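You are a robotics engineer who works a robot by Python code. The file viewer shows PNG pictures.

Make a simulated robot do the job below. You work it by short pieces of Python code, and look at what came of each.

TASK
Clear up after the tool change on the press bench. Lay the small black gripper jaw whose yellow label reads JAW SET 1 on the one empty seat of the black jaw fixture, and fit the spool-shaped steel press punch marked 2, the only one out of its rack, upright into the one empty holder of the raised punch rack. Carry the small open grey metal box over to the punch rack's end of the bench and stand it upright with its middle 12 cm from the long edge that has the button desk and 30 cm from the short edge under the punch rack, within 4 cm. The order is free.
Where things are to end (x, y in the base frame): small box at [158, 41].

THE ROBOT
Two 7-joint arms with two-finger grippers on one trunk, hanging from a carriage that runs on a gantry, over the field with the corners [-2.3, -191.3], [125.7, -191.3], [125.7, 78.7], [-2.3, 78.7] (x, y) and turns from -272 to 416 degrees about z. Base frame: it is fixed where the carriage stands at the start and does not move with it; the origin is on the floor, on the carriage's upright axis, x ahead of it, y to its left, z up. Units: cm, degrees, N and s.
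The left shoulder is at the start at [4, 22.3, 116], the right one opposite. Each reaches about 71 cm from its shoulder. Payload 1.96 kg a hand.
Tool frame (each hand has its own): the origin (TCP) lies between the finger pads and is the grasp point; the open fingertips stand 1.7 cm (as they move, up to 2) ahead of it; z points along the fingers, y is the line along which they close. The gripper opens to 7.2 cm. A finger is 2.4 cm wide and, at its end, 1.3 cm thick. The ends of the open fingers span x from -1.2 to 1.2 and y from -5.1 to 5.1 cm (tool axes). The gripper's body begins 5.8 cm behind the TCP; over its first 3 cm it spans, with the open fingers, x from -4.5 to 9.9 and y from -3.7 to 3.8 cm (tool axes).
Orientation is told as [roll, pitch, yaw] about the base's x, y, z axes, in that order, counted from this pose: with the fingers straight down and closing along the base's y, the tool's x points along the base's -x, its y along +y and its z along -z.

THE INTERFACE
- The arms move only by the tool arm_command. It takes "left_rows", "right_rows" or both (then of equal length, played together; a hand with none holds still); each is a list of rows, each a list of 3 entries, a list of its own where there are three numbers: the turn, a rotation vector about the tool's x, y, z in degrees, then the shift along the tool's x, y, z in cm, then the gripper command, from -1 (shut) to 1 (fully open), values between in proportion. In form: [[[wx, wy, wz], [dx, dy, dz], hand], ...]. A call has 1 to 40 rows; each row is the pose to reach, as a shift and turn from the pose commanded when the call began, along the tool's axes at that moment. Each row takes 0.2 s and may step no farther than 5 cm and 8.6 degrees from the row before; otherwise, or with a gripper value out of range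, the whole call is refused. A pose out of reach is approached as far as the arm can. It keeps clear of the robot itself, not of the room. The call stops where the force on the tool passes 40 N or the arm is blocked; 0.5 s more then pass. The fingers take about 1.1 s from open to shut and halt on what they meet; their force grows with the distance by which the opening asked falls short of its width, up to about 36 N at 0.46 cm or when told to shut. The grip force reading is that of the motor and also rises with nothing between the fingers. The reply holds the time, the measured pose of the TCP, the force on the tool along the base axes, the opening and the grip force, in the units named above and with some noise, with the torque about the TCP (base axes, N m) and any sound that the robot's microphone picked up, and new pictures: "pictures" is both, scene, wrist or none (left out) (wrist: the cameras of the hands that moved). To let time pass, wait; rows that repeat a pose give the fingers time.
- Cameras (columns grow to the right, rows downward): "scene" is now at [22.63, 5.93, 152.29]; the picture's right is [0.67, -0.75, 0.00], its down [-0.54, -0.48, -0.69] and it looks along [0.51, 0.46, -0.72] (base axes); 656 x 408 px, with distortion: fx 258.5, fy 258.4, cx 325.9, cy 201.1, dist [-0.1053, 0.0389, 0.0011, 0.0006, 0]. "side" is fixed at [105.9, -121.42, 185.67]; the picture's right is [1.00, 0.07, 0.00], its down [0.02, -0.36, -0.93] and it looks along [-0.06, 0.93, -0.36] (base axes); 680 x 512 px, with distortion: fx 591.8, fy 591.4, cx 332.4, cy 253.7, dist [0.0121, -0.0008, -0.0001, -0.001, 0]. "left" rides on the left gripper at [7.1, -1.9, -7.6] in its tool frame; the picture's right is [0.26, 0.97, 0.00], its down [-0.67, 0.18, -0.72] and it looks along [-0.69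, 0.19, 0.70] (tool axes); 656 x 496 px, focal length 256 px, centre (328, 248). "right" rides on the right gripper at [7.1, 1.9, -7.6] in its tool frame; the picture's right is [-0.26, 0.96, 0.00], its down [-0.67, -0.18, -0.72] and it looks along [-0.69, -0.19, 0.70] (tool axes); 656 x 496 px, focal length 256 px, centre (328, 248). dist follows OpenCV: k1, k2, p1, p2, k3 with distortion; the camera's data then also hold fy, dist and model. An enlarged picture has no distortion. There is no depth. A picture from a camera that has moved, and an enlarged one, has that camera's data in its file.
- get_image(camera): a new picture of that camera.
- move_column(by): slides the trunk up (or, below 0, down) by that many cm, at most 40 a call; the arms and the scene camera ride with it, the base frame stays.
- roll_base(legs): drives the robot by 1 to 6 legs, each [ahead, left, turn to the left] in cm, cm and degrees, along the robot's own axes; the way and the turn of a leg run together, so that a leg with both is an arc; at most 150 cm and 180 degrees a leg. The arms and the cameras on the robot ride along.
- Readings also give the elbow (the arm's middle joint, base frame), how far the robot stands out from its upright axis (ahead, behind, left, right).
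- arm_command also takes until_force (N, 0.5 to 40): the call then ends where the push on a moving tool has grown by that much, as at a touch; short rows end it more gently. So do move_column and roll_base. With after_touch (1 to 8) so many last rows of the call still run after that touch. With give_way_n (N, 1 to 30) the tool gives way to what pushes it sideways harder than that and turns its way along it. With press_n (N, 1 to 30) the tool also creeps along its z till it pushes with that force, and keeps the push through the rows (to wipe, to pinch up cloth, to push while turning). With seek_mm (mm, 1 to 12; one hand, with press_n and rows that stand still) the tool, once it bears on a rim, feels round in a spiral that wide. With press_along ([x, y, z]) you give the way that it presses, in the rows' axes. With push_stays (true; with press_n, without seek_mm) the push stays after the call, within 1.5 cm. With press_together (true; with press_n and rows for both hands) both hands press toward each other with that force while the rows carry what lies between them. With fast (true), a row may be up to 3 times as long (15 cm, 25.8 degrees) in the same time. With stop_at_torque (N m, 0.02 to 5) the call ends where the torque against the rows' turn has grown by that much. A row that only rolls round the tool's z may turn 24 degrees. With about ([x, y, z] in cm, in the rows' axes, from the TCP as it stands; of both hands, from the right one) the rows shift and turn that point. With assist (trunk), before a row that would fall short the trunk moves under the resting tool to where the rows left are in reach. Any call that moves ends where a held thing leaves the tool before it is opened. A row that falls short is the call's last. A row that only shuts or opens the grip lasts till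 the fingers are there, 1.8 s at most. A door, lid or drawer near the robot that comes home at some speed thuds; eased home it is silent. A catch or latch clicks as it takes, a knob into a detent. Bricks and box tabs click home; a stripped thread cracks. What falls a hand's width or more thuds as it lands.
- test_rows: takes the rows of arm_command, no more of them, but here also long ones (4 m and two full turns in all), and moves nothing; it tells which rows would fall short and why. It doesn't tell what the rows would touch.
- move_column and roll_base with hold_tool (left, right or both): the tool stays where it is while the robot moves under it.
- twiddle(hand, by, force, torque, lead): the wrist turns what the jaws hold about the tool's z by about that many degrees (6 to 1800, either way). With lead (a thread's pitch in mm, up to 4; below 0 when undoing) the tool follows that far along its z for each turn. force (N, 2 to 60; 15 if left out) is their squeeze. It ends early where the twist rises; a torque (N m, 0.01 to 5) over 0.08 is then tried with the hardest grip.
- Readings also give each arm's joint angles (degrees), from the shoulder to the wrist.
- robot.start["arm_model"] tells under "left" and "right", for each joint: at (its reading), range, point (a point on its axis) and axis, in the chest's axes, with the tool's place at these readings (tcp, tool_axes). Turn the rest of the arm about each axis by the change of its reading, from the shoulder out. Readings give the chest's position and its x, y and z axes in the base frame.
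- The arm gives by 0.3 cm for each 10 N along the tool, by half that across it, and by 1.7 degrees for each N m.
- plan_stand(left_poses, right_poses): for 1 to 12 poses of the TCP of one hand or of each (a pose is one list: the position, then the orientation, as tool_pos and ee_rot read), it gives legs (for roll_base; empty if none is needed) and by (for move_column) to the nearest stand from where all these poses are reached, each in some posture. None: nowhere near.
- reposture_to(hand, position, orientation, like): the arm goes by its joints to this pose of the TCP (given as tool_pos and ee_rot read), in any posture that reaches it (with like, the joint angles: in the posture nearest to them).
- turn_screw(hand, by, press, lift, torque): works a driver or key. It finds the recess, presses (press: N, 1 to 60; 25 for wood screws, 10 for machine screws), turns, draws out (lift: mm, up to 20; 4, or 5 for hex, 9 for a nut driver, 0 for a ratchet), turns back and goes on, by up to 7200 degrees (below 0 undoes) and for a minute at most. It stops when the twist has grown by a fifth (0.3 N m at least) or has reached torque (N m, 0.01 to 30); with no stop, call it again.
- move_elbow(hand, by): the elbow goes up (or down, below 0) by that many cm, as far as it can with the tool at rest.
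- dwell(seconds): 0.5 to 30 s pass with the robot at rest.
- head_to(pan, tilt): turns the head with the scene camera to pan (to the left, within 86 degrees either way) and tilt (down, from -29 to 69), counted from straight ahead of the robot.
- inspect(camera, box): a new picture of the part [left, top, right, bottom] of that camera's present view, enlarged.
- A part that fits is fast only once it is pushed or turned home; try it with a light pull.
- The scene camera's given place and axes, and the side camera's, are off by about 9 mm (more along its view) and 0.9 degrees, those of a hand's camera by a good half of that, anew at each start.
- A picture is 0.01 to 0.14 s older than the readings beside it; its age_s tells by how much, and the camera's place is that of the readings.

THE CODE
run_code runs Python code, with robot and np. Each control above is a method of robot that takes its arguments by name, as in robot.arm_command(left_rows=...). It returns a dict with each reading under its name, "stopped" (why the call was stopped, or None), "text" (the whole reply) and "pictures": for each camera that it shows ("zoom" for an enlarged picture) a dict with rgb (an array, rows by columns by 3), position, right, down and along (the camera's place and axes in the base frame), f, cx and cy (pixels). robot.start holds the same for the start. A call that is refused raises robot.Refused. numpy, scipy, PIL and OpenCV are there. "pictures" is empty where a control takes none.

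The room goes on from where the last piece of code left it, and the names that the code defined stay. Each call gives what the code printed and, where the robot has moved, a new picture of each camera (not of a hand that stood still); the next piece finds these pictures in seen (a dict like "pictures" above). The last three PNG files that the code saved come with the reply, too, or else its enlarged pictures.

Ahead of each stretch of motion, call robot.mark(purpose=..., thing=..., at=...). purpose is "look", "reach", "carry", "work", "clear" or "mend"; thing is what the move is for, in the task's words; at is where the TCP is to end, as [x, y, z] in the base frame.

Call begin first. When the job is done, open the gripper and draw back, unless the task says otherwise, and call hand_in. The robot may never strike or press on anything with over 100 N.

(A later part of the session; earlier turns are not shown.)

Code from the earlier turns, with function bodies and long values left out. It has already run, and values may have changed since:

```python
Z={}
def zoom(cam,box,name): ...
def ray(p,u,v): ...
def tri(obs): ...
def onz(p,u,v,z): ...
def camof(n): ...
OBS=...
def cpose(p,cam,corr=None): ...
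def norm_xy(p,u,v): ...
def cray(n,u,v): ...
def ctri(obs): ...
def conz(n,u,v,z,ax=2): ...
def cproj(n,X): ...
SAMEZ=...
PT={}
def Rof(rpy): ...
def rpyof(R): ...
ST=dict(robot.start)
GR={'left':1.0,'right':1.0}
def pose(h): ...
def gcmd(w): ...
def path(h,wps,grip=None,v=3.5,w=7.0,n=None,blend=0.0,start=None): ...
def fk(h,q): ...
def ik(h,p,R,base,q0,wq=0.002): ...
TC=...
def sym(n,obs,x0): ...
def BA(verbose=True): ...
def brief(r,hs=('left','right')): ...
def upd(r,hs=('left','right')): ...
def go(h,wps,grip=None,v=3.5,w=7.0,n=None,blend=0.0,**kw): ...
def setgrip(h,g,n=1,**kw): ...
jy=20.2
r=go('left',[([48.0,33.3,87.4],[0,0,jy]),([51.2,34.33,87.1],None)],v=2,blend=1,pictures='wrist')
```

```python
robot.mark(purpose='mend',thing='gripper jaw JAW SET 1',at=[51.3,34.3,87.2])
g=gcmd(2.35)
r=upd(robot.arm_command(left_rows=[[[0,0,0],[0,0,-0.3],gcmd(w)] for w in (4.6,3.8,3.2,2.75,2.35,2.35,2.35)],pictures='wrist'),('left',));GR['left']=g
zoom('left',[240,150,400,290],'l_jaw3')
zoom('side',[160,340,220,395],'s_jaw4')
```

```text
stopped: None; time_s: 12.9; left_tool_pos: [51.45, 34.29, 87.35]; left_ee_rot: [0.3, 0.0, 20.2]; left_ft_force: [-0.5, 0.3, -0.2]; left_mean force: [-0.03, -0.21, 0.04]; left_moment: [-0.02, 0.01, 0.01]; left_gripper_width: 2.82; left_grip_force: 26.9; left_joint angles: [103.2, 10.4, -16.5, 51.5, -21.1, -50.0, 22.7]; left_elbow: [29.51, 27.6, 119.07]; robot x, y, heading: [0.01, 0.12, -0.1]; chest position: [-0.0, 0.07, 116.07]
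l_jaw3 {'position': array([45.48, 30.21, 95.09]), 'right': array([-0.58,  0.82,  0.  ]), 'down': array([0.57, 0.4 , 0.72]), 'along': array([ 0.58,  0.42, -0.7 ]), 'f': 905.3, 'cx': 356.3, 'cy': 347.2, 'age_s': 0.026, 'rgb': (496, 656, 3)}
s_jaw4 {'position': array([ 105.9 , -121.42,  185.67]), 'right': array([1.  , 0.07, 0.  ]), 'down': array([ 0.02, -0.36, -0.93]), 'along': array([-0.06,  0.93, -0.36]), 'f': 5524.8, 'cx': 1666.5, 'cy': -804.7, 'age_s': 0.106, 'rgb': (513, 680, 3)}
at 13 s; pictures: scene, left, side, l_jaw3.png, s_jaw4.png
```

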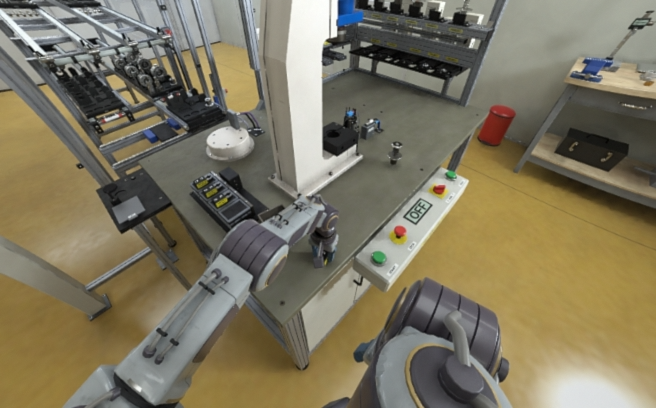

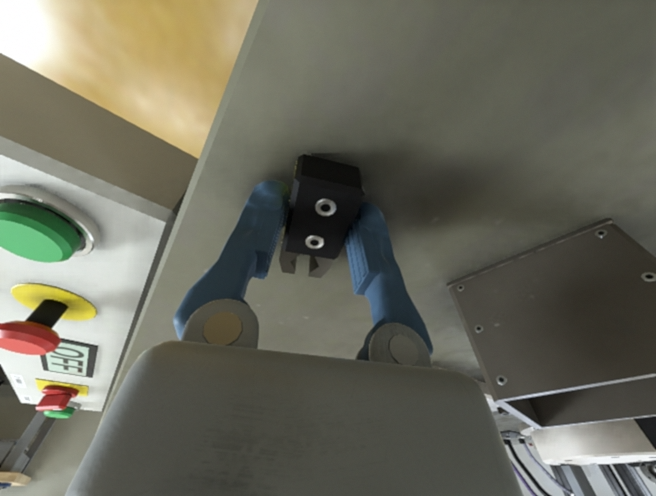

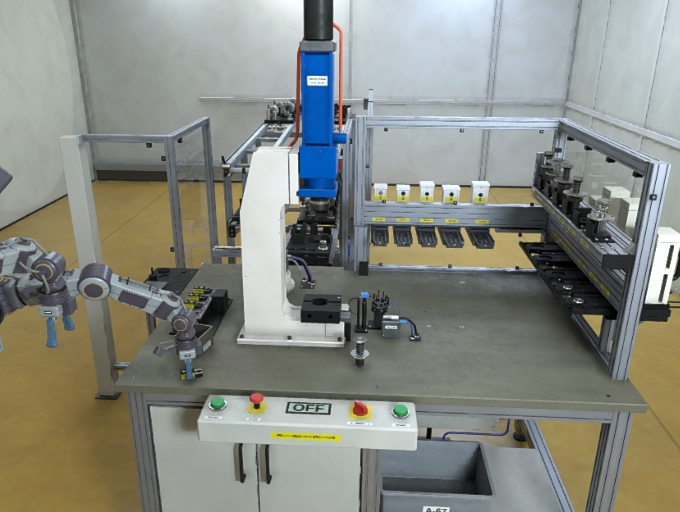

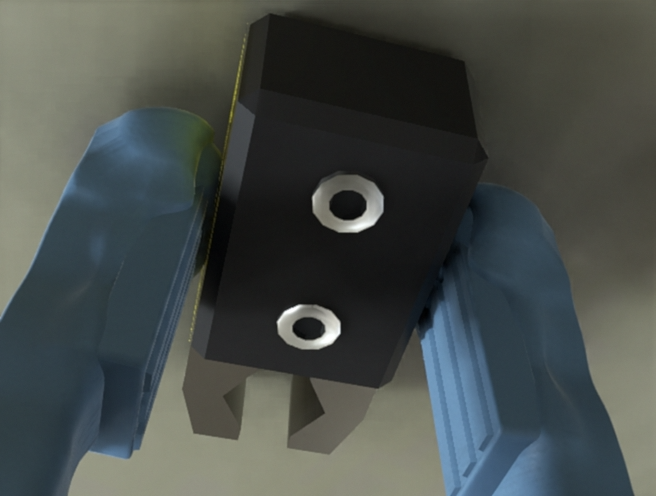

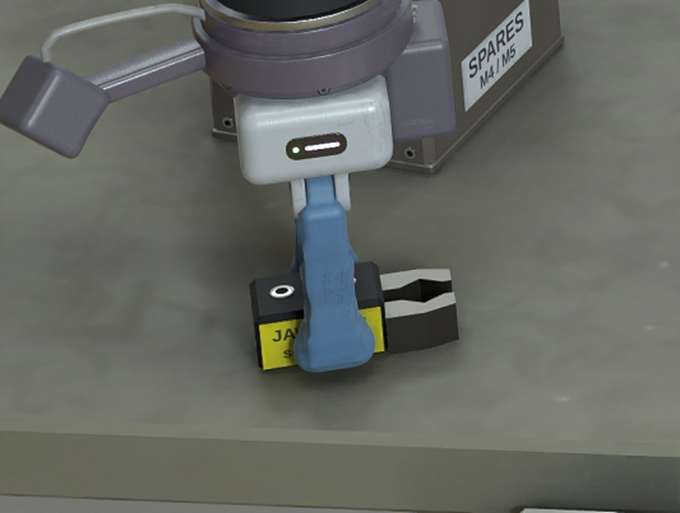

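```python
p,R=pose('left')
a=conz('l_jaw3',348,205,87.08);b=conz('l_jaw3',308,328,87.08)
JOFF=R.T@((a+b)/2-p);dd=R.T@(b-a);print('jaw body in tool',JOFF,np.degrees(np.arctan2(dd[1],-dd[0])))
seatc=(PT['j2a']+PT['j2b'])/2-((PT['j4a']+PT['j4b'])-(PT['j2a']+PT['j2b']))/4;print('seat body centre',seatc)
tgt=seatc-Rof([0,0,0])@JOFF;print(tgt)
wp=[([50.5,34.1,95],[0,0,17]),([tgt[0]-12,tgt[1]-36,101],[0,0,0])]
t=robot.test_rows(left_rows=path('left',wp,blend=3))['text'];print(t)
if t.startswith('every'):
    robot.mark(purpose='carry',thing='gripper jaw JAW SET 1',at=tgt.round(1).tolist())
    r=go('left',wp,blend=3)
    if not r['stopped'] and r['left_gripper_width']>2.5:
        r=upd(robot.roll_base(legs=[[12,36,0]]))
```

```text
jaw body in tool [0.32 0.13 0.27] 0.23950062306776257
seat body centre [40.87 65.01 92.65]
[41.19 64.88 92.92]
every row is in reach
stopped: None; time_s: 15.8; left_tool_pos: [29.05, 28.81, 100.92]; left_ee_rot: [-0.1, -0.1, 0.0]; left_ft_force: [0.1, -0.4, -1.1]; left_moment: [0.0, 0.02, 0.0]; left_gripper_width: 2.82; left_grip_force: 27.2; left_joint angles: [157.0, -14.7, -30.7, 133.7, -27.6, -29.6, -10.4]; left_elbow: [15.94, 17.15, 138.63]; robot x, y, heading: [0.01, 0.12, -0.1]; chest position: [-0.0, 0.06, 116.06]
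stopped: None; time_s: 18.5; left_tool_pos: [41.28, 64.85, 100.95]; left_ee_rot: [-0.2, -0.1, -0.2]; left_ft_force: [0.5, -0.4, -0.8]; left_moment: [0.03, 0.01, 0.02]; left_gripper_width: 2.82; left_grip_force: 27.1; left_joint angles: [157.1, -14.6, -30.8, 133.7, -27.6, -29.6, -10.6]; left_elbow: [28.21, 53.28, 138.48]; right_tool_pos: [43.1, 39.39, 116.18]; right_ee_rot: [0.0, -0.1, -0.1]; right_ft_force: [-0.1, -0.4, 0.4]; right_moment: [0.02, -0.04, 0.01]; right_gripper_width: 7.2; right_grip_force: 0.0; right_joint angles: [153.6, -8.1, 65.5, 85.0, 58.0, -65.3, 8.5]; right_elbow: [28.48, 19.6, 138.24]; robot x, y, heading: [12.18, 35.78, -0.2]; chest position: [12.28, 36.02, 116.0]
at 18 s; pictures: scene, right, left, side
```

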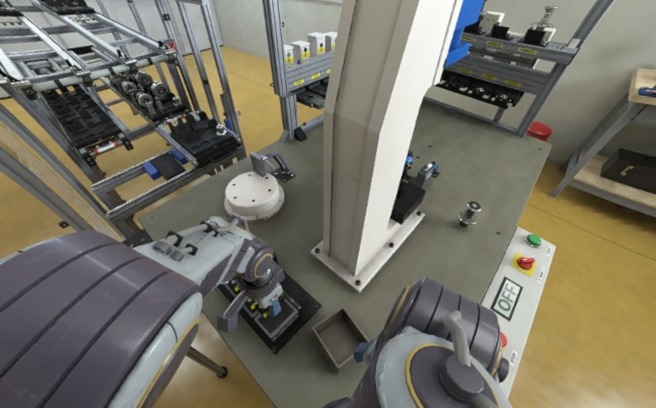

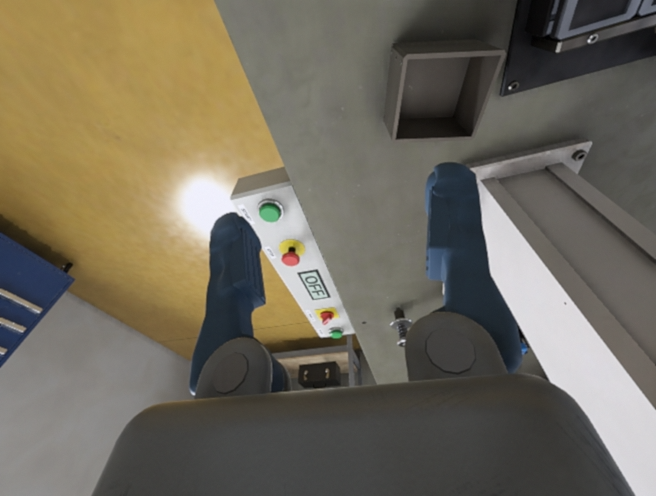

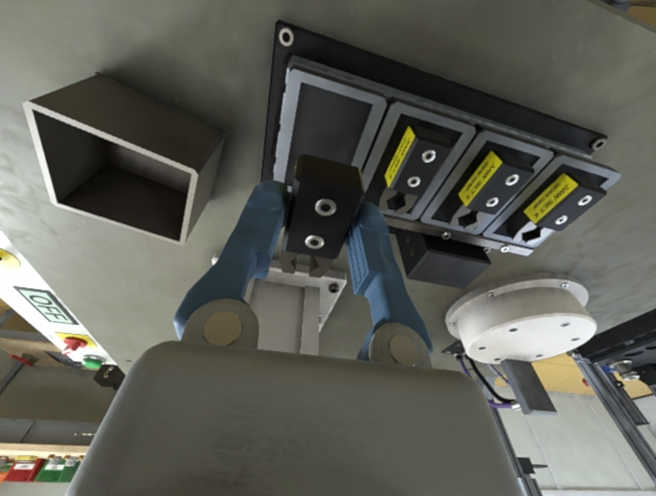

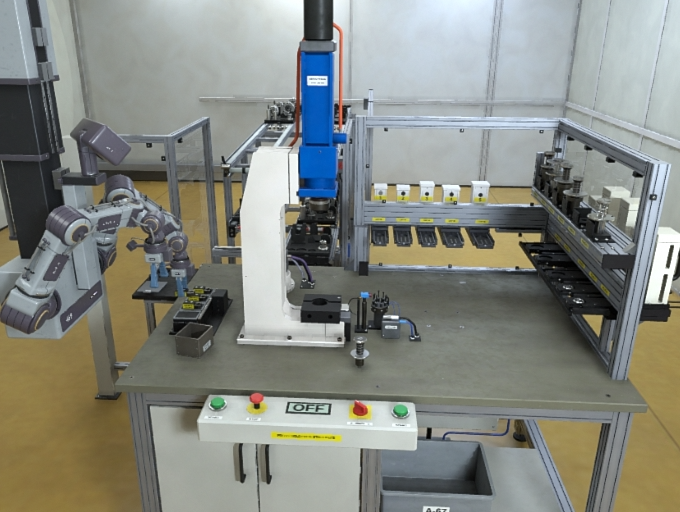

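```python
Z['l3']=seen['left'];Z['r3']=seen['right'];Z['c3']=seen['scene']
zoom('left',[255,10,615,280],'l_fix3')
zoom('right',[370,10,610,190],'r_box3')
zoom('left',[10,60,250,255],'l_box3')
for n,ks in [('l_fix3',['j2a','j2b','j3a','j3b','j4a','j4b','fb1','fs3']),('r_box3',['bA','bB','bC','bD','fs1','pb4']),('l_box3',['bA','bB','bC','bD']),('c3',['pb1','pb2','pb3','pb4','ptop','t2','t3','lab1','lab2'])]:
    print(n,{k:cproj(n,PT[k])[0].round(1).tolist() for k in ks})
```

```text
l_fix3 {'position': array([ 34.22,  62.89, 108.63]), 'right': array([-0.26,  0.97, -0.01]), 'down': array([0.67, 0.18, 0.72]), 'along': array([ 0.69,  0.18, -0.7 ]), 'f': 465.7, 'cx': 133.0, 'cy': 435.7, 'age_s': 0.023, 'rgb': (496, 656, 3)}
r_box3 {'position': array([ 36.12,  41.45, 123.64]), 'right': array([0.26, 0.96, 0.  ]), 'down': array([ 0.67, -0.18,  0.72]), 'along': array([ 0.69, -0.19, -0.7 ]), 'f': 698.5, 'cx': -114.8, 'cy': 652.5, 'age_s': 0.042, 'rgb': (496, 656, 3)}
l_box3 {'position': array([ 34.22,  62.89, 108.63]), 'right': array([-0.26,  0.97, -0.01]), 'down': array([0.67, 0.18, 0.72]), 'along': array([ 0.69,  0.18, -0.7 ]), 'f': 650.0, 'cx': 831.6, 'cy': 478.2, 'age_s': 0.023, 'rgb': (496, 656, 3)}
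l_fix3 {'j2a': [315.7, 270.9], 'j2b': [289.7, 315.9], 'j3a': [467.8, 313.2], 'j3b': [431.3, 353.8], 'j4a': [601.2, 350.7], 'j4b': [557.0, 386.0], 'fb1': [59.1, 53.7], 'fs3': [349.4, 414.4]}
r_box3 {'bA': [93.4, 132.0], 'bB': [59.4, 363.4], 'bC': [277.0, 354.7], 'bD': [365.5, 116.9], 'fs1': [604.9, 81.1], 'pb4': [571.8, 401.4]}
l_box3 {'bA': [77.7, 116.5], 'bB': [146.2, 369.7], 'bC': [467.6, 470.6], 'bD': [504.7, 288.8]}
c3 {'pb1': [358.0, 282.3], 'pb2': [391.4, 244.5], 'pb3': [419.0, 212.8], 'pb4': [317.0, 250.1], 'ptop': [474.3, 205.6], 't2': [498.2, 233.3], 't3': [540.0, 149.3], 'lab1': [527.4, 51.3], 'lab2': [494.6, 44.6]}
at 18 s; pictures: l_fix3.png, r_box3.png, l_box3.png
```

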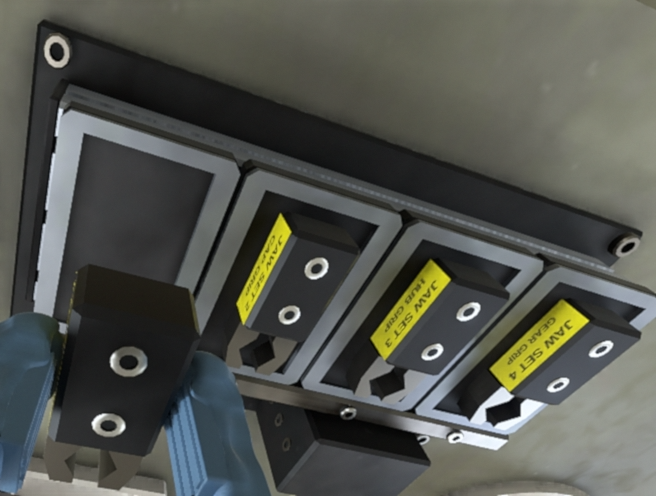

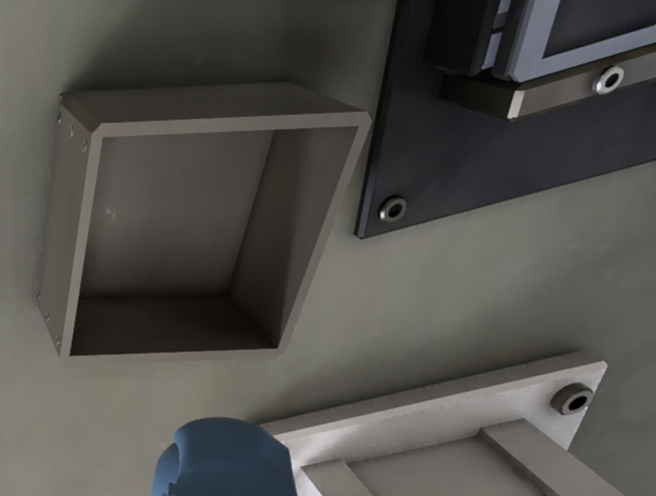

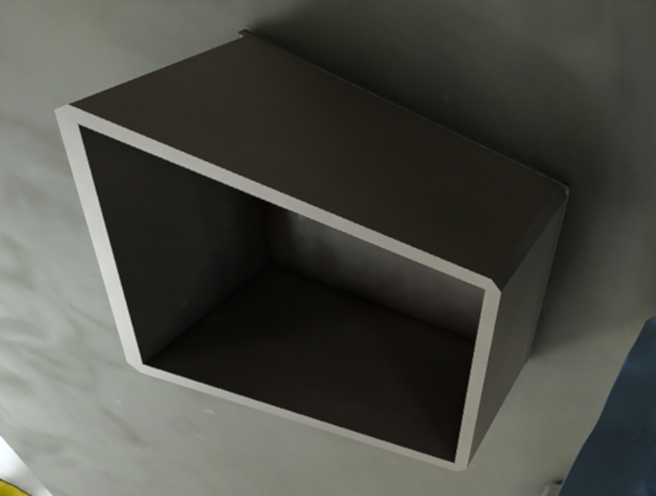

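```python
for k,uv in dict(j2a=(316,268),j2b=(289,314),j3a=(468,312),j3b=(432,352),j4a=(601,349),j4b=(558,385),fb1=(57,50),fs3=(348,413)).items(): OBS[k].append(('l_fix3',*uv))
for k,uv in dict(bA=(95,128),bB=(62,358),bC=(282,352),bD=(369,115),fs1=(609,79),pb4=(577,402)).items(): OBS[k].append(('r_box3',*uv))
for k,uv in dict(bA=(61,107),bB=(133,368),bC=(463,470),bD=(497,285)).items(): OBS[k].append(('l_box3',*uv))
BA(['t1','t2','t3','j2a','j2b','j4a','j4b','bA','bB','bC','bD','ptop','lab2'])
seatc=(PT['j2a']+PT['j2b'])/2-((PT['j4a']+PT['j4b'])-(PT['j2a']+PT['j2b']))/4;print('seat body centre',seatc)
print('inner rim',conz('l_fix3',84,134,90.72),conz('l_fix3',213,175,90.72))
print('wall',conz('l_box3',79,125,92),conz('l_box3',143,364,92),conz('l_box3',456,462,92),conz('l_box3',485,290,92))
p,R=pose('left');print('held',conz('l_fix3',128,361,p[2]-JOFF[2]),conz('l_fix3',108,425,p[2]-JOFF[2]),p)
zoom('side',[0,100,220,360],'s_robot3')
print('trunk bottom',conz('s0',60,337,36-10,1),conz('s0',25,333,36-26,1))
```

```text
scene [-0.19  0.5  -0.41  0.33 -0.78 -0.78] [0.26 0.33 0.3  0.2  0.17 0.14]
side [ 0.38  0.27  0.27  0.33  0.07 -0.17] [0.44 0.42 0.39 0.11 0.11 0.08]
left [ 0.36  0.11 -0.08 -0.32  0.23 -0.25] [0.02 0.22 0.24 0.06 0.04 0.07]
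right [-0.28  0.45  0.9  -0.16  0.25 -0.23] [0.03 0.23 0.27 0.14 0.13 0.14]
bA [43.72 47.03 92.04] [0.12 0.05 0.29] [0.48 1.15 0.76 1.47 0.07 0.86]
bB [51.94 45.13 92.04] [0.12 0.06 0.29] [0.82 1.48 0.66 1.14 1.31]
bD [45.85 56.51 92.03] [0.12 0.05 0.3 ] [0.36 0.58 0.41 1.28 0.83 0.65]
bC [54.11 54.62 92.04] [0.12 0.06 0.3 ] [0.49 0.53 1.1  0.52]
ptop [104.26  43.58  95.37] [0.17 0.14 0.31] [0.27 0.29 0.45]
t1 [34.04 32.84 84.88] [0.13 0.11 0.31] [0.09 0.99 0.34 0.91]
t2 [110.01  32.93  84.88] [0.2  0.19 0.31] [0.18 0.23]
t3 [177.86  33.16  84.88] [0.34 0.32 0.31] [0.51 0.32]
j2a [40.05 71.64 92.65] [0.13 0.08 0.32] [0.2  0.2  0.16]
j2b [42.   71.64 92.66] [0.13 0.08 0.32] [0.34 0.17 0.1 ]
j4a [40.02 84.94 92.65] [0.13 0.13 0.32] [0.85 0.22 0.67]
j4b [42.02 84.92 92.66] [0.14 0.12 0.32] [0.33 0.23 0.24]
lab2 [173.23  70.47 123.89] [0.32 0.41 0.35] [0.22 0.13]
pads [ 0.73  2.31 -1.95  0.73  2.76 -2.43  0.67  2.73  0.92]
seat body centre [41.03 64.99 92.65]
inner rim [38.64 62.68 90.72] [38.66 67.3  90.72]
wall [44.05 47.21 92.  ] [51.79 45.39 92.  ] [53.79 54.37 92.  ] [46.11 56.13 92.  ]
held [ 40.04  64.7  100.68] [ 42.04  64.73 100.68] [ 41.28  64.85 100.95]
s_robot3 {'position': array([ 105.9 , -121.42,  185.67]), 'right': array([1.  , 0.07, 0.  ]), 'down': array([ 0.02, -0.36, -0.93]), 'along': array([-0.06,  0.93, -0.36]), 'f': 1169.1, 'cx': 686.2, 'cy': 303.2, 'age_s': 0.07, 'rgb': (513, 680, 3)}
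trunk bottom [ 17.54  26.   101.96] [ 18.04  10.   111.84]
at 18 s; pictures: s_robot3.png
```

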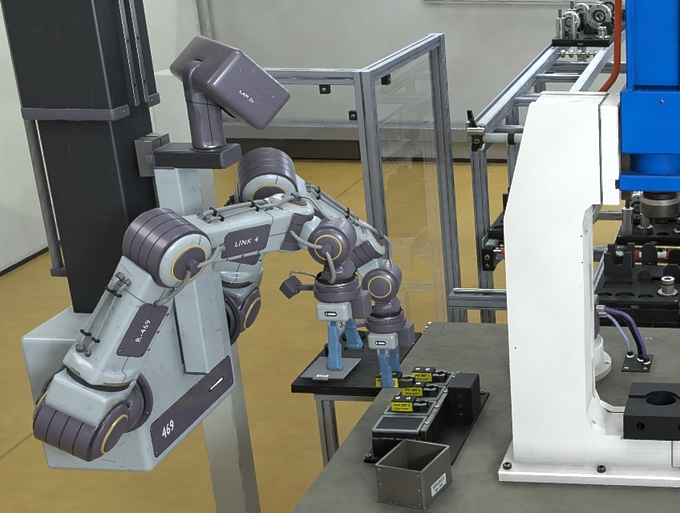

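```python
robot.mark(purpose='carry',thing='gripper jaw JAW SET 1',at=[41.3,65.0,92.9])
r=go('left',[([41.28,65.03,94.0],[0,0,0])],v=2.5)
r=go('left',[([41.28,65.03,92.6],[0,0,0])],n=7,until_force=2.5,pictures='wrist')
zoom('side',[168,285,218,325],'s_seat2')
```

```text
stopped: None; time_s: 20.0; left_tool_pos: [41.32, 65.15, 94.07]; left_ee_rot: [-0.2, -0.1, -0.2]; left_ft_force: [0.6, -0.1, -1.2]; left_moment: [-0.01, -0.01, -0.01]; left_gripper_width: 2.82; left_grip_force: 27.3; left_joint angles: [142.8, -9.9, -28.2, 132.7, -25.2, -15.0, -11.3]; left_elbow: [34.04, 54.94, 135.15]; robot x, y, heading: [12.19, 35.83, -0.2]; chest position: [12.29, 36.06, 116.0]
stopped: stopped in row 7 (left hand): the force on the tool changed by as much as was asked; the commanded pose now lies on the row's line, as far along as the tool got; time_s: 21.9; left_tool_pos: [41.17, 65.04, 92.95]; left_ee_rot: [0.3, 0.3, 0.3]; left_ft_force: [0.3, -0.9, -0.8]; left_moment: [-0.05, -0.04, -0.01]; left_gripper_width: 2.82; left_grip_force: 21.7; left_joint angles: [140.6, -10.0, -27.0, 132.4, -24.4, -13.0, -9.8]; left_elbow: [34.74, 54.72, 134.46]; robot x, y, heading: [12.19, 35.83, -0.2]; chest position: [12.29, 36.06, 115.99]
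  >> stopped in row 7 (left hand): the force on the tool changed by as much as was asked; the commanded pose now lies on the row's line, as far along as the tool got
s_seat2 {'position': array([ 105.9 , -121.42,  185.67]), 'right': array([1.  , 0.07, 0.  ]), 'down': array([ 0.02, -0.36, -0.93]), 'along': array([-0.06,  0.93, -0.36]), 'f': 7596.6, 'cx': 2126.7, 'cy': -401.8, 'age_s': 0.112, 'rgb': (513, 680, 3)}
at 22 s; pictures: scene, left, side, s_seat2.png
```

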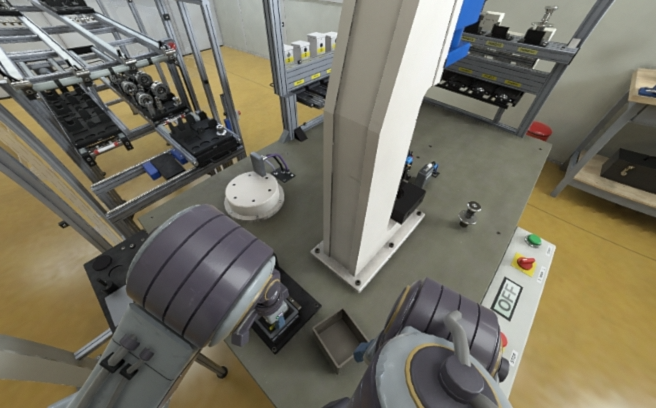

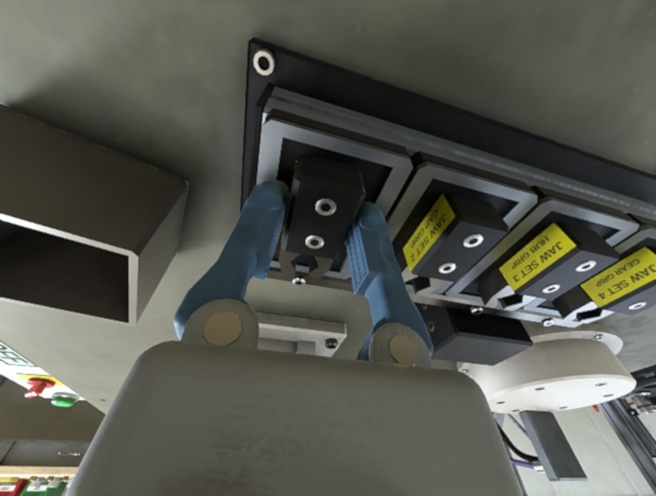

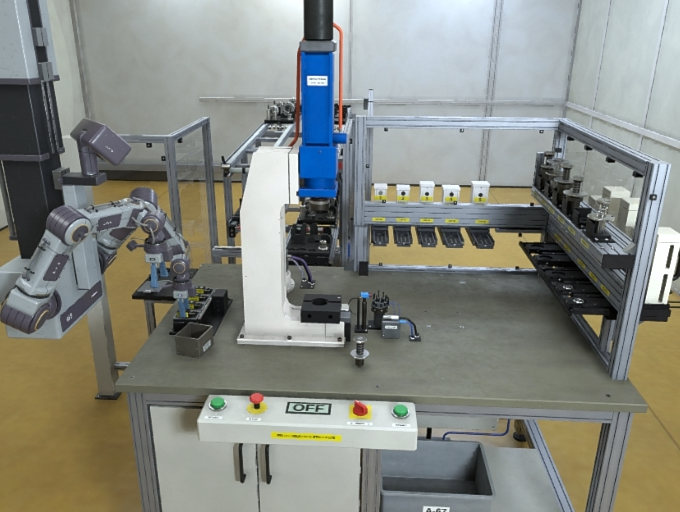

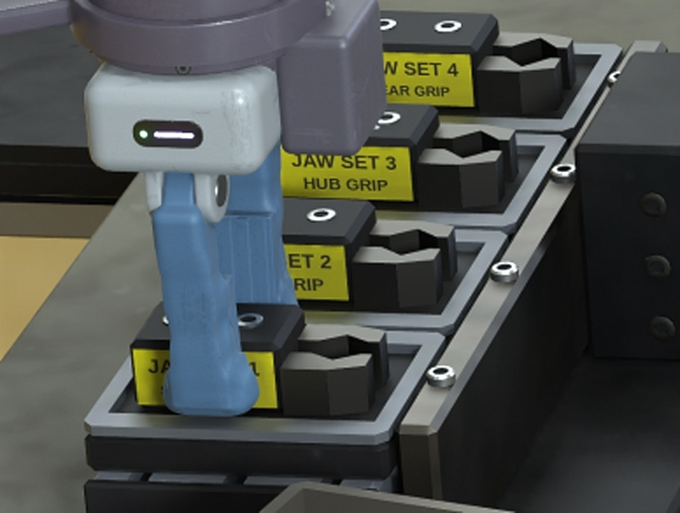

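```python
for n in ['l_jaw2','l_jaw3']:
    Z[n+'T']=dict(Z[n]);Z[n+'T'].update(TC['left'])
print('closed pad rear',sym('l_jaw2T',[(-1,1,590,322),(-1,-1,277,270),(1,-1,303,165)],[.75,1.2,-1.8]))
print('closed pad front',conz('l_jaw2T',497,62,-.7,0))
print('2.8 pad rear',sym('l_jaw3T',[(1,1,497,448),(-1,-1,133,457),(1,-1,135,372)],[.75,1.8,-1.8]))
ex=(PT['bB']-PT['bA']+PT['bC']-PT['bD'])/2;by=np.degrees(np.arctan2(ex[1],ex[0]));bc=np.mean([PT[k] for k in('bA','bB','bC','bD')],0)
print('box',bc,by,np.linalg.norm(ex),np.linalg.norm(PT['bD']-PT['bA']))
qL=np.array(ST['left_joint angles']);qR=np.array(ST['right_joint angles'])
print('box pick',ik('right',[47.9,46,90.5],Rof([16,0,by]),[12.3,36,116,0],qR))
print('box place',ik('right',[158,36,90.5],Rof([16,0,0]),[125,30,130,0],qR))
q,e,pts=ik('left',[104.2,43.5,95],Rof([0,-40,22]),[60,3,116,0],qL);print('punch',q,e,pts[3])
q,e,pts=ik('left',[165,70.4,143],Rof([0,-40,22]),[125,30,130,0],q);print('carry',q,e,pts[3])
q,e,pts=ik('left',[176.8,70.4,142.5],Rof([0,-40,22]),[125,30,130,0],q);print('hover',q,e,pts[3])
print(Rof([16,0,0]),Rof([0,-40,22]))
```

```text
closed pad rear (array([ 0.6 ,  1.15, -2.36]), array([ 5.69, -0.3 ,  1.93,  1.74,  2.83, -0.92]))
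closed pad front [-0.7   0.39  0.16]
2.8 pad rear (array([ 0.61,  1.79, -2.1 ]), array([ 3.45, -5.18, -4.8 , -1.65,  5.61,  6.48]))
box [48.91 50.83 92.04] -12.969559658016152 8.456744157125462 9.715978118995244
box pick (array([110.73, -12.69,  56.81,  85.47,  38.13, -16.08,  27.79]), np.float64(0.000918820436199413), array([[ 16.3 ,  20.21, 116.  ],
       [ 16.3 ,  13.73, 116.  ],
       [ 23.44,  15.45, 118.71],
       [ 40.14,  21.72, 123.4 ],
       [ 44.57,  39.11, 113.3 ],
       [ 46.84,  41.36, 107.13],
       [ 47.17,  42.84, 101.85]]))
box place (array([ 90.29, -11.62,  43.2 ,  80.83,  27.54,  -5.22,   7.02]), np.float64(0.001117027188768672), array([[129.  ,  14.21, 130.  ],
       [129.  ,   7.73, 130.  ],
       [136.66,   9.31, 130.04],
       [154.15,  14.84, 128.1 ],
       [157.37,  29.26, 113.76],
       [158.  ,  31.24, 107.13],
       [158.  ,  32.76, 101.85]]))
punch [132.35   4.62 -30.07 113.22 -16.73  19.12   5.11] 0.0005198187604616878 [ 84.73  28.75 131.65]
carry [169.   -12.61 -54.98  94.41 -44.77 -39.43  17.44] 0.0012445385865211336 [135.51  48.8  155.15]
hover [152.11   1.05 -41.54  62.48 -36.05 -47.    27.12] 0.001309097282687406 [143.    54.59 152.03]
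[[-1.    0.    0.  ]
 [ 0.    0.96  0.28]
 [ 0.    0.28 -0.96]] [[-0.71 -0.37  0.6 ]
 [-0.29  0.93  0.24]
 [-0.64  0.   -0.77]]
at 22 s; pictures: none, as the robot has not moved
```

```python
ey=np.array([-np.sin(np.radians(by)),np.cos(np.radians(by)),0])
wall=(PT['bA']+PT['bB'])/2+0.1*ey
BG=wall-0.4*ey;BG[2]=90.1;print(BG)
robot.mark(purpose='clear',thing='gripper jaw JAW SET 1',at=[41.2,65.0,105])
setgrip('left',gcmd(4.4))
robot.mark(purpose='clear',thing='gripper jaw JAW SET 1',at=[41.2,65.0,105])
go('left',[([41.2,65.0,105],[0,0,0])],v=3)
robot.mark(purpose='reach',thing='small open grey metal box',at=BG.round(1).tolist())
wp=[([BG[0],BG[1],96.5],[15,0,by])]
t=robot.test_rows(right_rows=path('right',wp+[(BG,None)],gcmd(4.0)))['text'];print(t)
if t.startswith('every'):
    r=go('right',wp,gcmd(4.0),pictures='wrist');Z['r4']=r['pictures']['right']
    print({k:cproj('r4',PT[k])[0].round(1).tolist() for k in ['bA','bB','bC','bD']})
zoom('side',[160,280,250,360],'s_box4')
```

```text
[47.76 45.79 90.1 ]
stopped: None; time_s: 22.7; left_tool_pos: [41.21, 64.9, 92.89]; left_ee_rot: [0.3, 0.3, 0.3]; left_ft_force: [-0.4, -0.2, 0.3]; left_mean force: [0.1, 0.48, -0.15]; left_moment: [0.04, -0.02, 0.01]; left_gripper_width: 4.39; left_grip_force: 0.0; left_joint angles: [140.6, -10.1, -26.9, 132.3, -24.4, -13.1, -9.6]; left_elbow: [34.74, 54.72, 134.46]; robot x, y, heading: [12.19, 35.83, -0.2]; chest position: [12.29, 36.06, 116.0]
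stopped: None; time_s: 24.8; left_tool_pos: [41.27, 65.03, 104.96]; left_ee_rot: [0.0, -0.2, -0.3]; left_ft_force: [0.7, 0.1, -0.2]; left_moment: [0.03, 0.0, -0.02]; left_gripper_width: 4.39; left_grip_force: 0.0; left_joint angles: [165.0, -15.7, -31.6, 132.3, -27.5, -39.0, -10.4]; left_elbow: [25.16, 52.82, 139.71]; robot x, y, heading: [12.19, 35.83, -0.2]; chest position: [12.29, 36.06, 116.0]
every row is in reach
stopped: None; time_s: 27.2; right_tool_pos: [47.78, 45.88, 96.52]; right_ee_rot: [14.8, -0.1, -13.0]; right_ft_force: [-0.2, 0.5, -0.3]; right_moment: [-0.02, 0.0, 0.01]; right_gripper_width: 4.0; right_grip_force: 0.0; right_joint angles: [119.0, -10.8, 62.5, 87.0, 43.1, -23.6, 29.0]; right_elbow: [38.65, 20.88, 127.32]; robot x, y, heading: [12.19, 35.83, -0.2]; chest position: [12.29, 36.06, 116.0]
{'bA': [284.6, 85.2], 'bB': [335.1, 235.9], 'bC': [480.7, 180.1], 'bD': [513.9, -4.2]}
s_box4 {'position': array([ 105.9 , -121.42,  185.67]), 'right': array([1.  , 0.07, 0.  ]), 'down': array([ 0.02, -0.36, -0.93]), 'along': array([-0.06,  0.93, -0.36]), 'f': 3798.3, 'cx': 1156.0, 'cy': -168.9, 'age_s': 0.082, 'rgb': (513, 680, 3)}
at 27 s; pictures: scene, right, left, side, s_box4.png
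```

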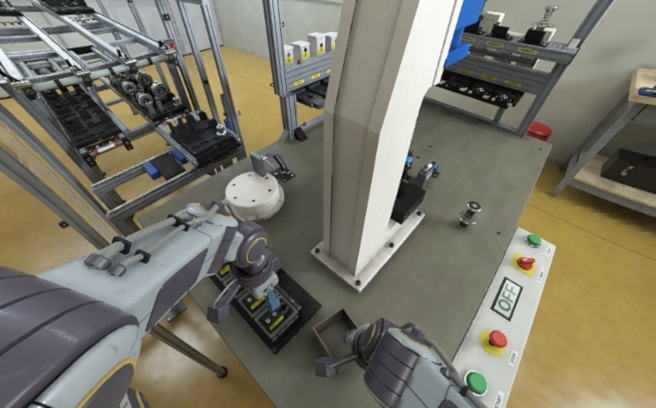

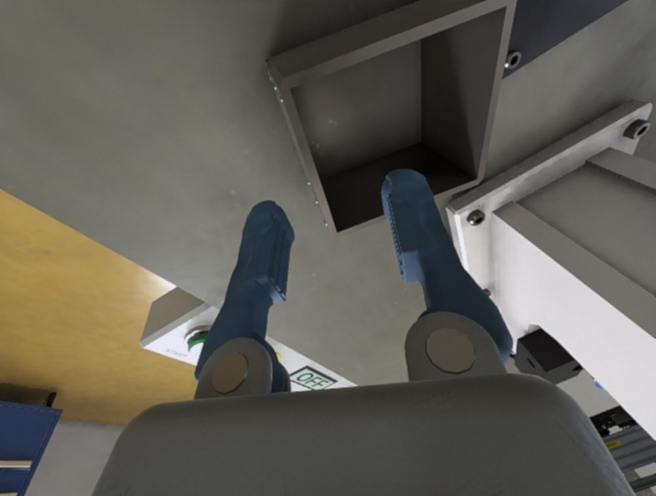

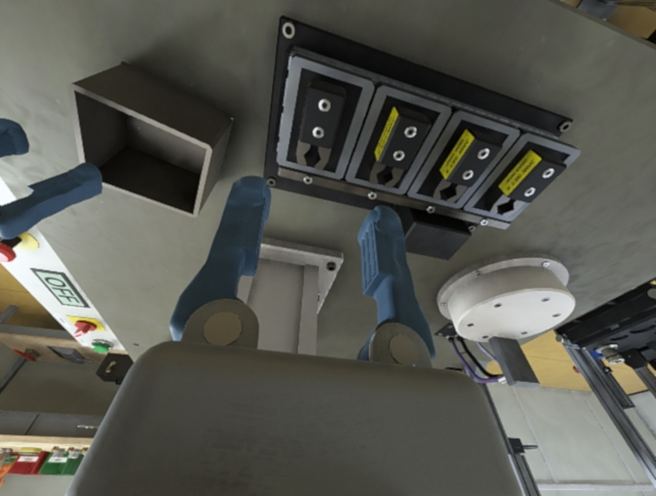

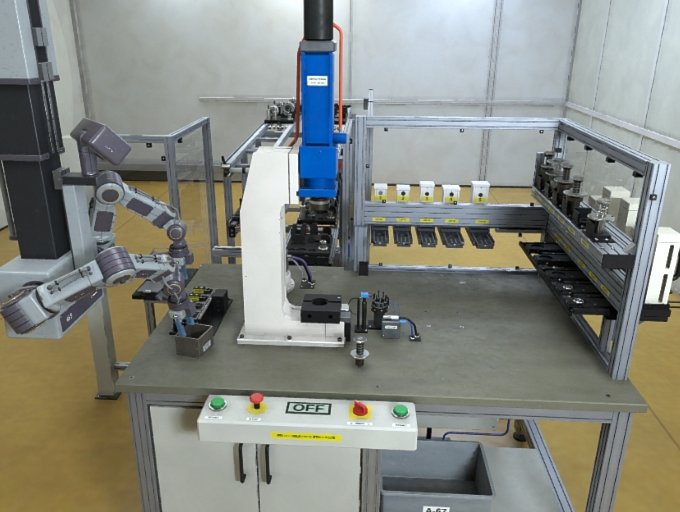

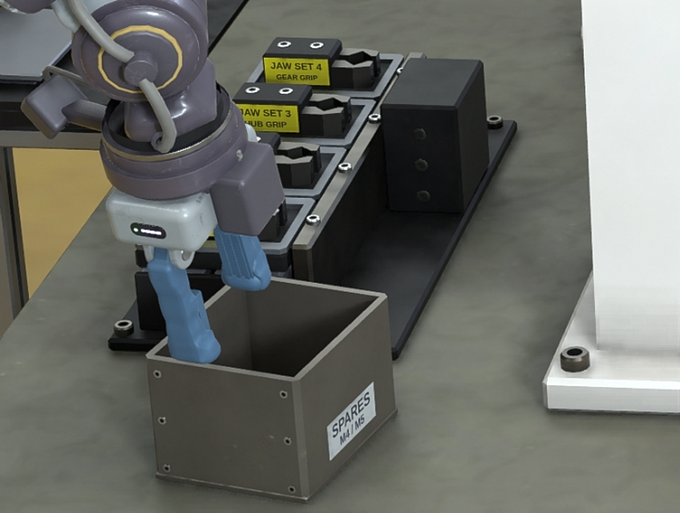

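```python
Z['l4']=seen['left']
zoom('left',[260,30,470,210],'l_seat4')
robot.mark(purpose='reach',thing='small open grey metal box',at=BG.round(1).tolist())
r=go('right',[(BG,[15,0,by])],v=2.5)
if not r['stopped']:
    r=setgrip('right',-1,pictures='wrist')
zoom('left',[0,50,250,250],'l_box5')
```

```text
l_seat4 {'position': array([ 34.09,  63.28, 112.65]), 'right': array([-0.26,  0.97, -0.  ]), 'down': array([0.67, 0.18, 0.72]), 'along': array([ 0.69,  0.19, -0.7 ]), 'f': 704.2, 'cx': 226.0, 'cy': 600.7, 'age_s': 0.036, 'rgb': (496, 656, 3)}
stopped: None; time_s: 28.8; right_tool_pos: [47.68, 45.62, 90.0]; right_ee_rot: [15.4, 0.2, -12.9]; right_ft_force: [0.2, 0.3, 0.0]; right_moment: [0.01, -0.01, 0.02]; right_gripper_width: 4.0; right_grip_force: 0.1; right_joint angles: [110.2, -12.7, 56.5, 85.6, 38.4, -16.0, 27.3]; right_elbow: [40.01, 21.74, 123.17]; robot x, y, heading: [12.19, 35.83, -0.2]; chest position: [12.29, 36.06, 116.0]
stopped: None; time_s: 30.0; right_tool_pos: [47.68, 45.63, 89.98]; right_ee_rot: [15.2, 0.3, -12.9]; right_ft_force: [0.2, 0.2, -0.2]; right_mean force: [0.06, 0.36, 0.34]; right_moment: [-0.09, 0.02, -0.04]; right_gripper_width: 0.44; right_grip_force: 34.5; right_joint angles: [110.1, -12.8, 56.5, 85.4, 38.5, -16.1, 27.4]; right_elbow: [40.18, 21.66, 123.28]; robot x, y, heading: [12.19, 35.83, -0.2]; chest position: [12.3, 36.07, 116.0]
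l_box5 {'position': array([ 34.09,  63.29, 112.65]), 'right': array([-0.26,  0.97, -0.  ]), 'down': array([0.67, 0.18, 0.72]), 'along': array([ 0.69,  0.19, -0.7 ]), 'f': 633.7, 'cx': 813.4, 'cy': 491.0, 'age_s': 0.037, 'rgb': (496, 656, 3)}
at 30 s; pictures: scene, right, side, l_seat4.png, l_box5.png
```

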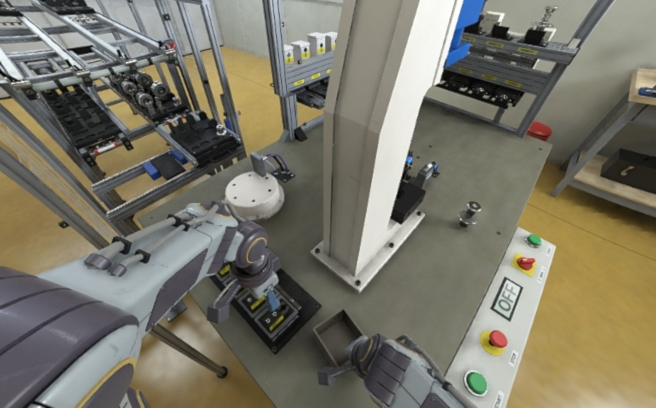

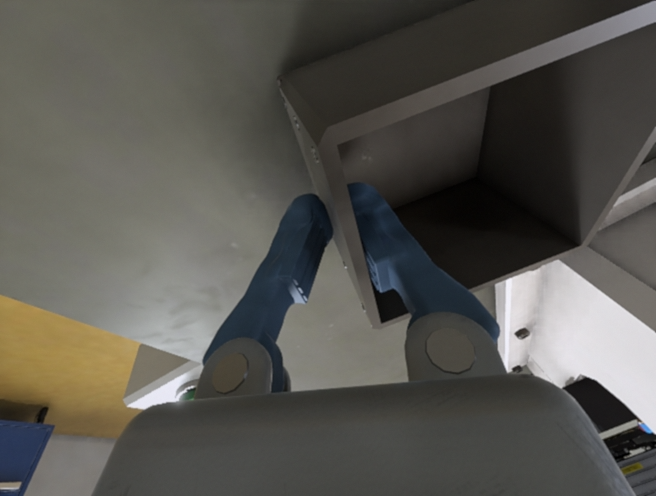

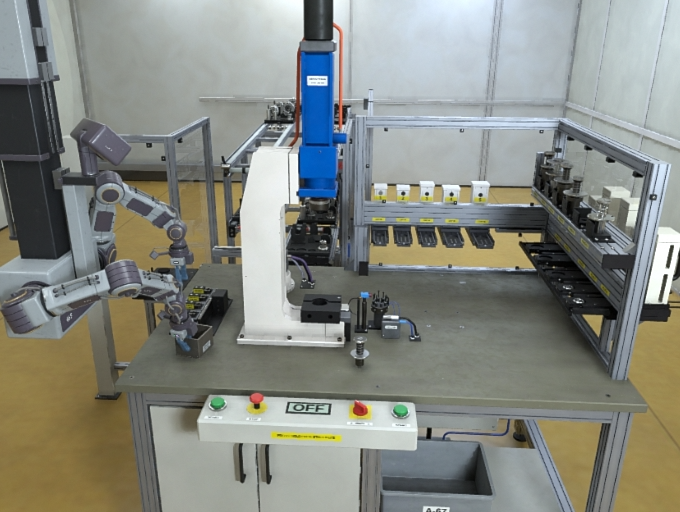

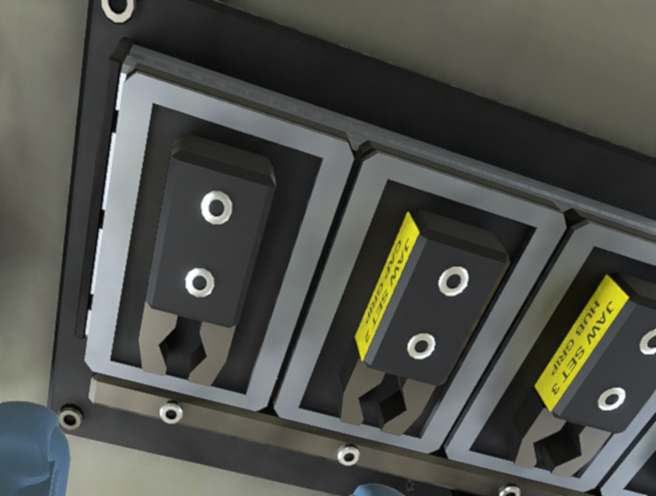

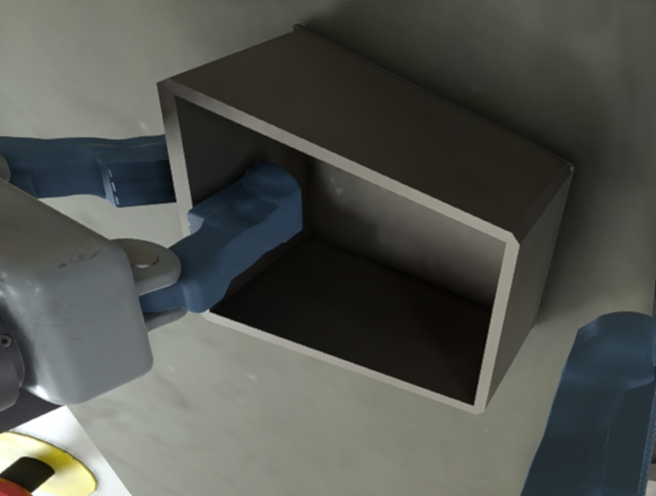

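```python
p,R=pose('right');Z['r5']=seen['right']
cs=[conz('l_box5',u,v,92.04) for u,v in [(162,81),(203,317),(481,412),(517,237)]];bc2=np.mean(cs,0);print(bc2)
BOFF=R.T@(bc2-p);BT=np.array([158,41,92.04])-Rof([15,0,0])@BOFF;print(BT)
robot.mark(purpose='carry',thing='small open grey metal box',at=BT.round(1).tolist())
r=go('right',[(p+[-0.2,-0.6,5],None),([BT[0]-125+12.3,BT[1]-30+36,103],[15,0,0])],v=2.2,w=4,blend=1.5,pictures='wrist')
zoom('side',[130,250,250,360],'s_box5')
```

```text
[48.8  50.91 92.04]
[158.1  35.6  90. ]
stopped: None; time_s: 32.4; right_tool_pos: [45.52, 41.65, 102.91]; right_ee_rot: [14.6, -0.2, 0.0]; right_ft_force: [-0.2, -0.6, -2.7]; right_moment: [-0.14, -0.01, 0.0]; right_gripper_width: 0.44; right_grip_force: 34.2; right_joint angles: [129.2, 0.9, 66.7, 99.5, 43.9, -31.3, 18.7]; right_elbow: [37.08, 15.73, 131.6]; robot x, y, heading: [12.19, 35.83, -0.2]; chest position: [12.28, 36.05, 115.95]
s_box5 {'position': array([ 105.9 , -121.42,  185.67]), 'right': array([1.  , 0.07, 0.  ]), 'down': array([ 0.02, -0.36, -0.93]), 'along': array([-0.06,  0.93, -0.36]), 'f': 2762.4, 'cx': 1003.0, 'cy': 17.1, 'age_s': 0.086, 'rgb': (513, 680, 3)}
at 32 s; pictures: scene, right, side, s_box5.png
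```

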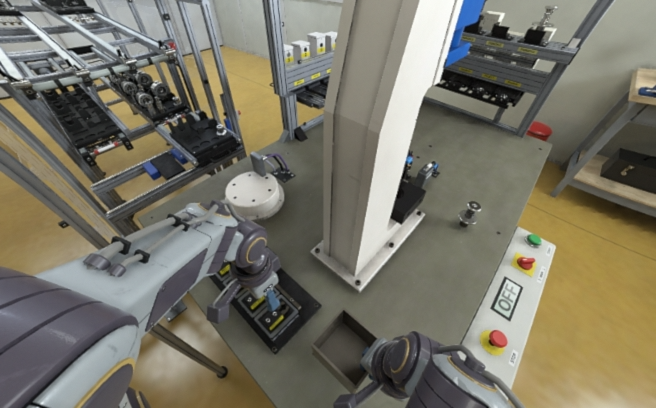

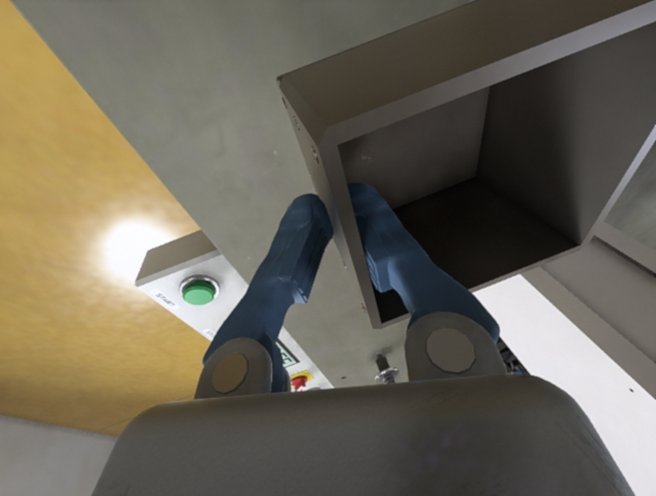

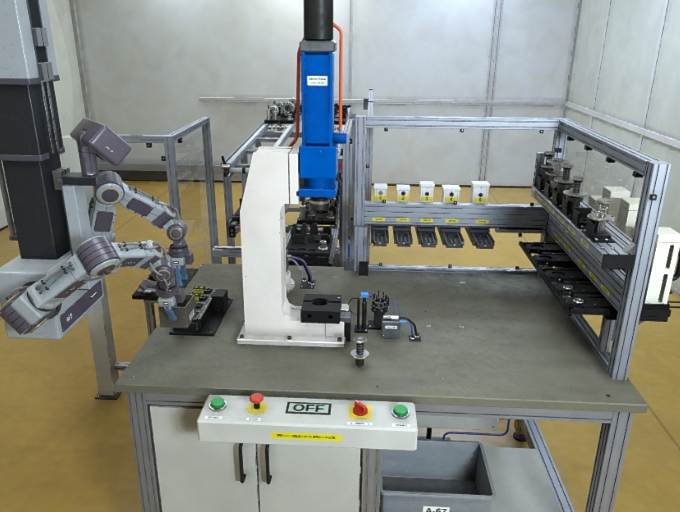

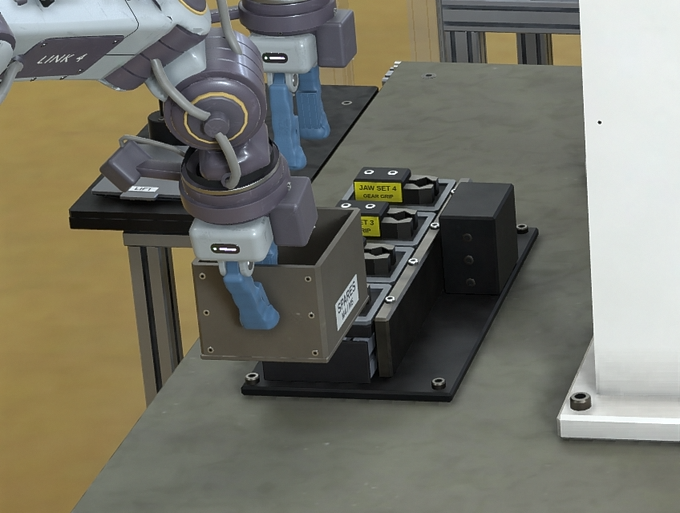

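```python
robot.mark(purpose='carry',thing='small open grey metal box',at=[93.2,8.7,103])
r=upd(robot.roll_base(legs=[[13,-24,0],[35,-8.7,0]]))
Z['c5']=r['pictures']['scene']
c=cproj('c5',[176.8,70.4,128])[0];print(c,cproj('c5',PT['ptop']))
```

```text
stopped: None; time_s: 37.1; left_tool_pos: [88.85, 31.44, 105.03]; left_ee_rot: [0.0, -0.1, -0.7]; left_ft_force: [-0.4, -0.1, 0.7]; left_moment: [0.03, -0.02, 0.01]; left_gripper_width: 4.39; left_grip_force: 0.0; left_joint angles: [167.2, -12.0, -27.8, 132.4, -21.6, -39.5, -11.5]; left_elbow: [72.28, 20.61, 140.69]; right_tool_pos: [93.18, 8.01, 102.92]; right_ee_rot: [14.8, 0.0, -0.3]; right_ft_force: [0.8, 0.0, -3.2]; right_moment: [-0.17, -0.02, -0.02]; right_gripper_width: 0.44; right_grip_force: 34.4; right_joint angles: [129.1, 0.9, 66.7, 99.4, 43.9, -31.3, 18.6]; right_elbow: [84.64, -17.97, 131.58]; robot x, y, heading: [60.09, 3.02, -0.6]; chest position: [59.72, 2.58, 116.1]
[372.3   34.94] [[284.4  239.25]]
at 37 s; pictures: scene, right, left, side
```

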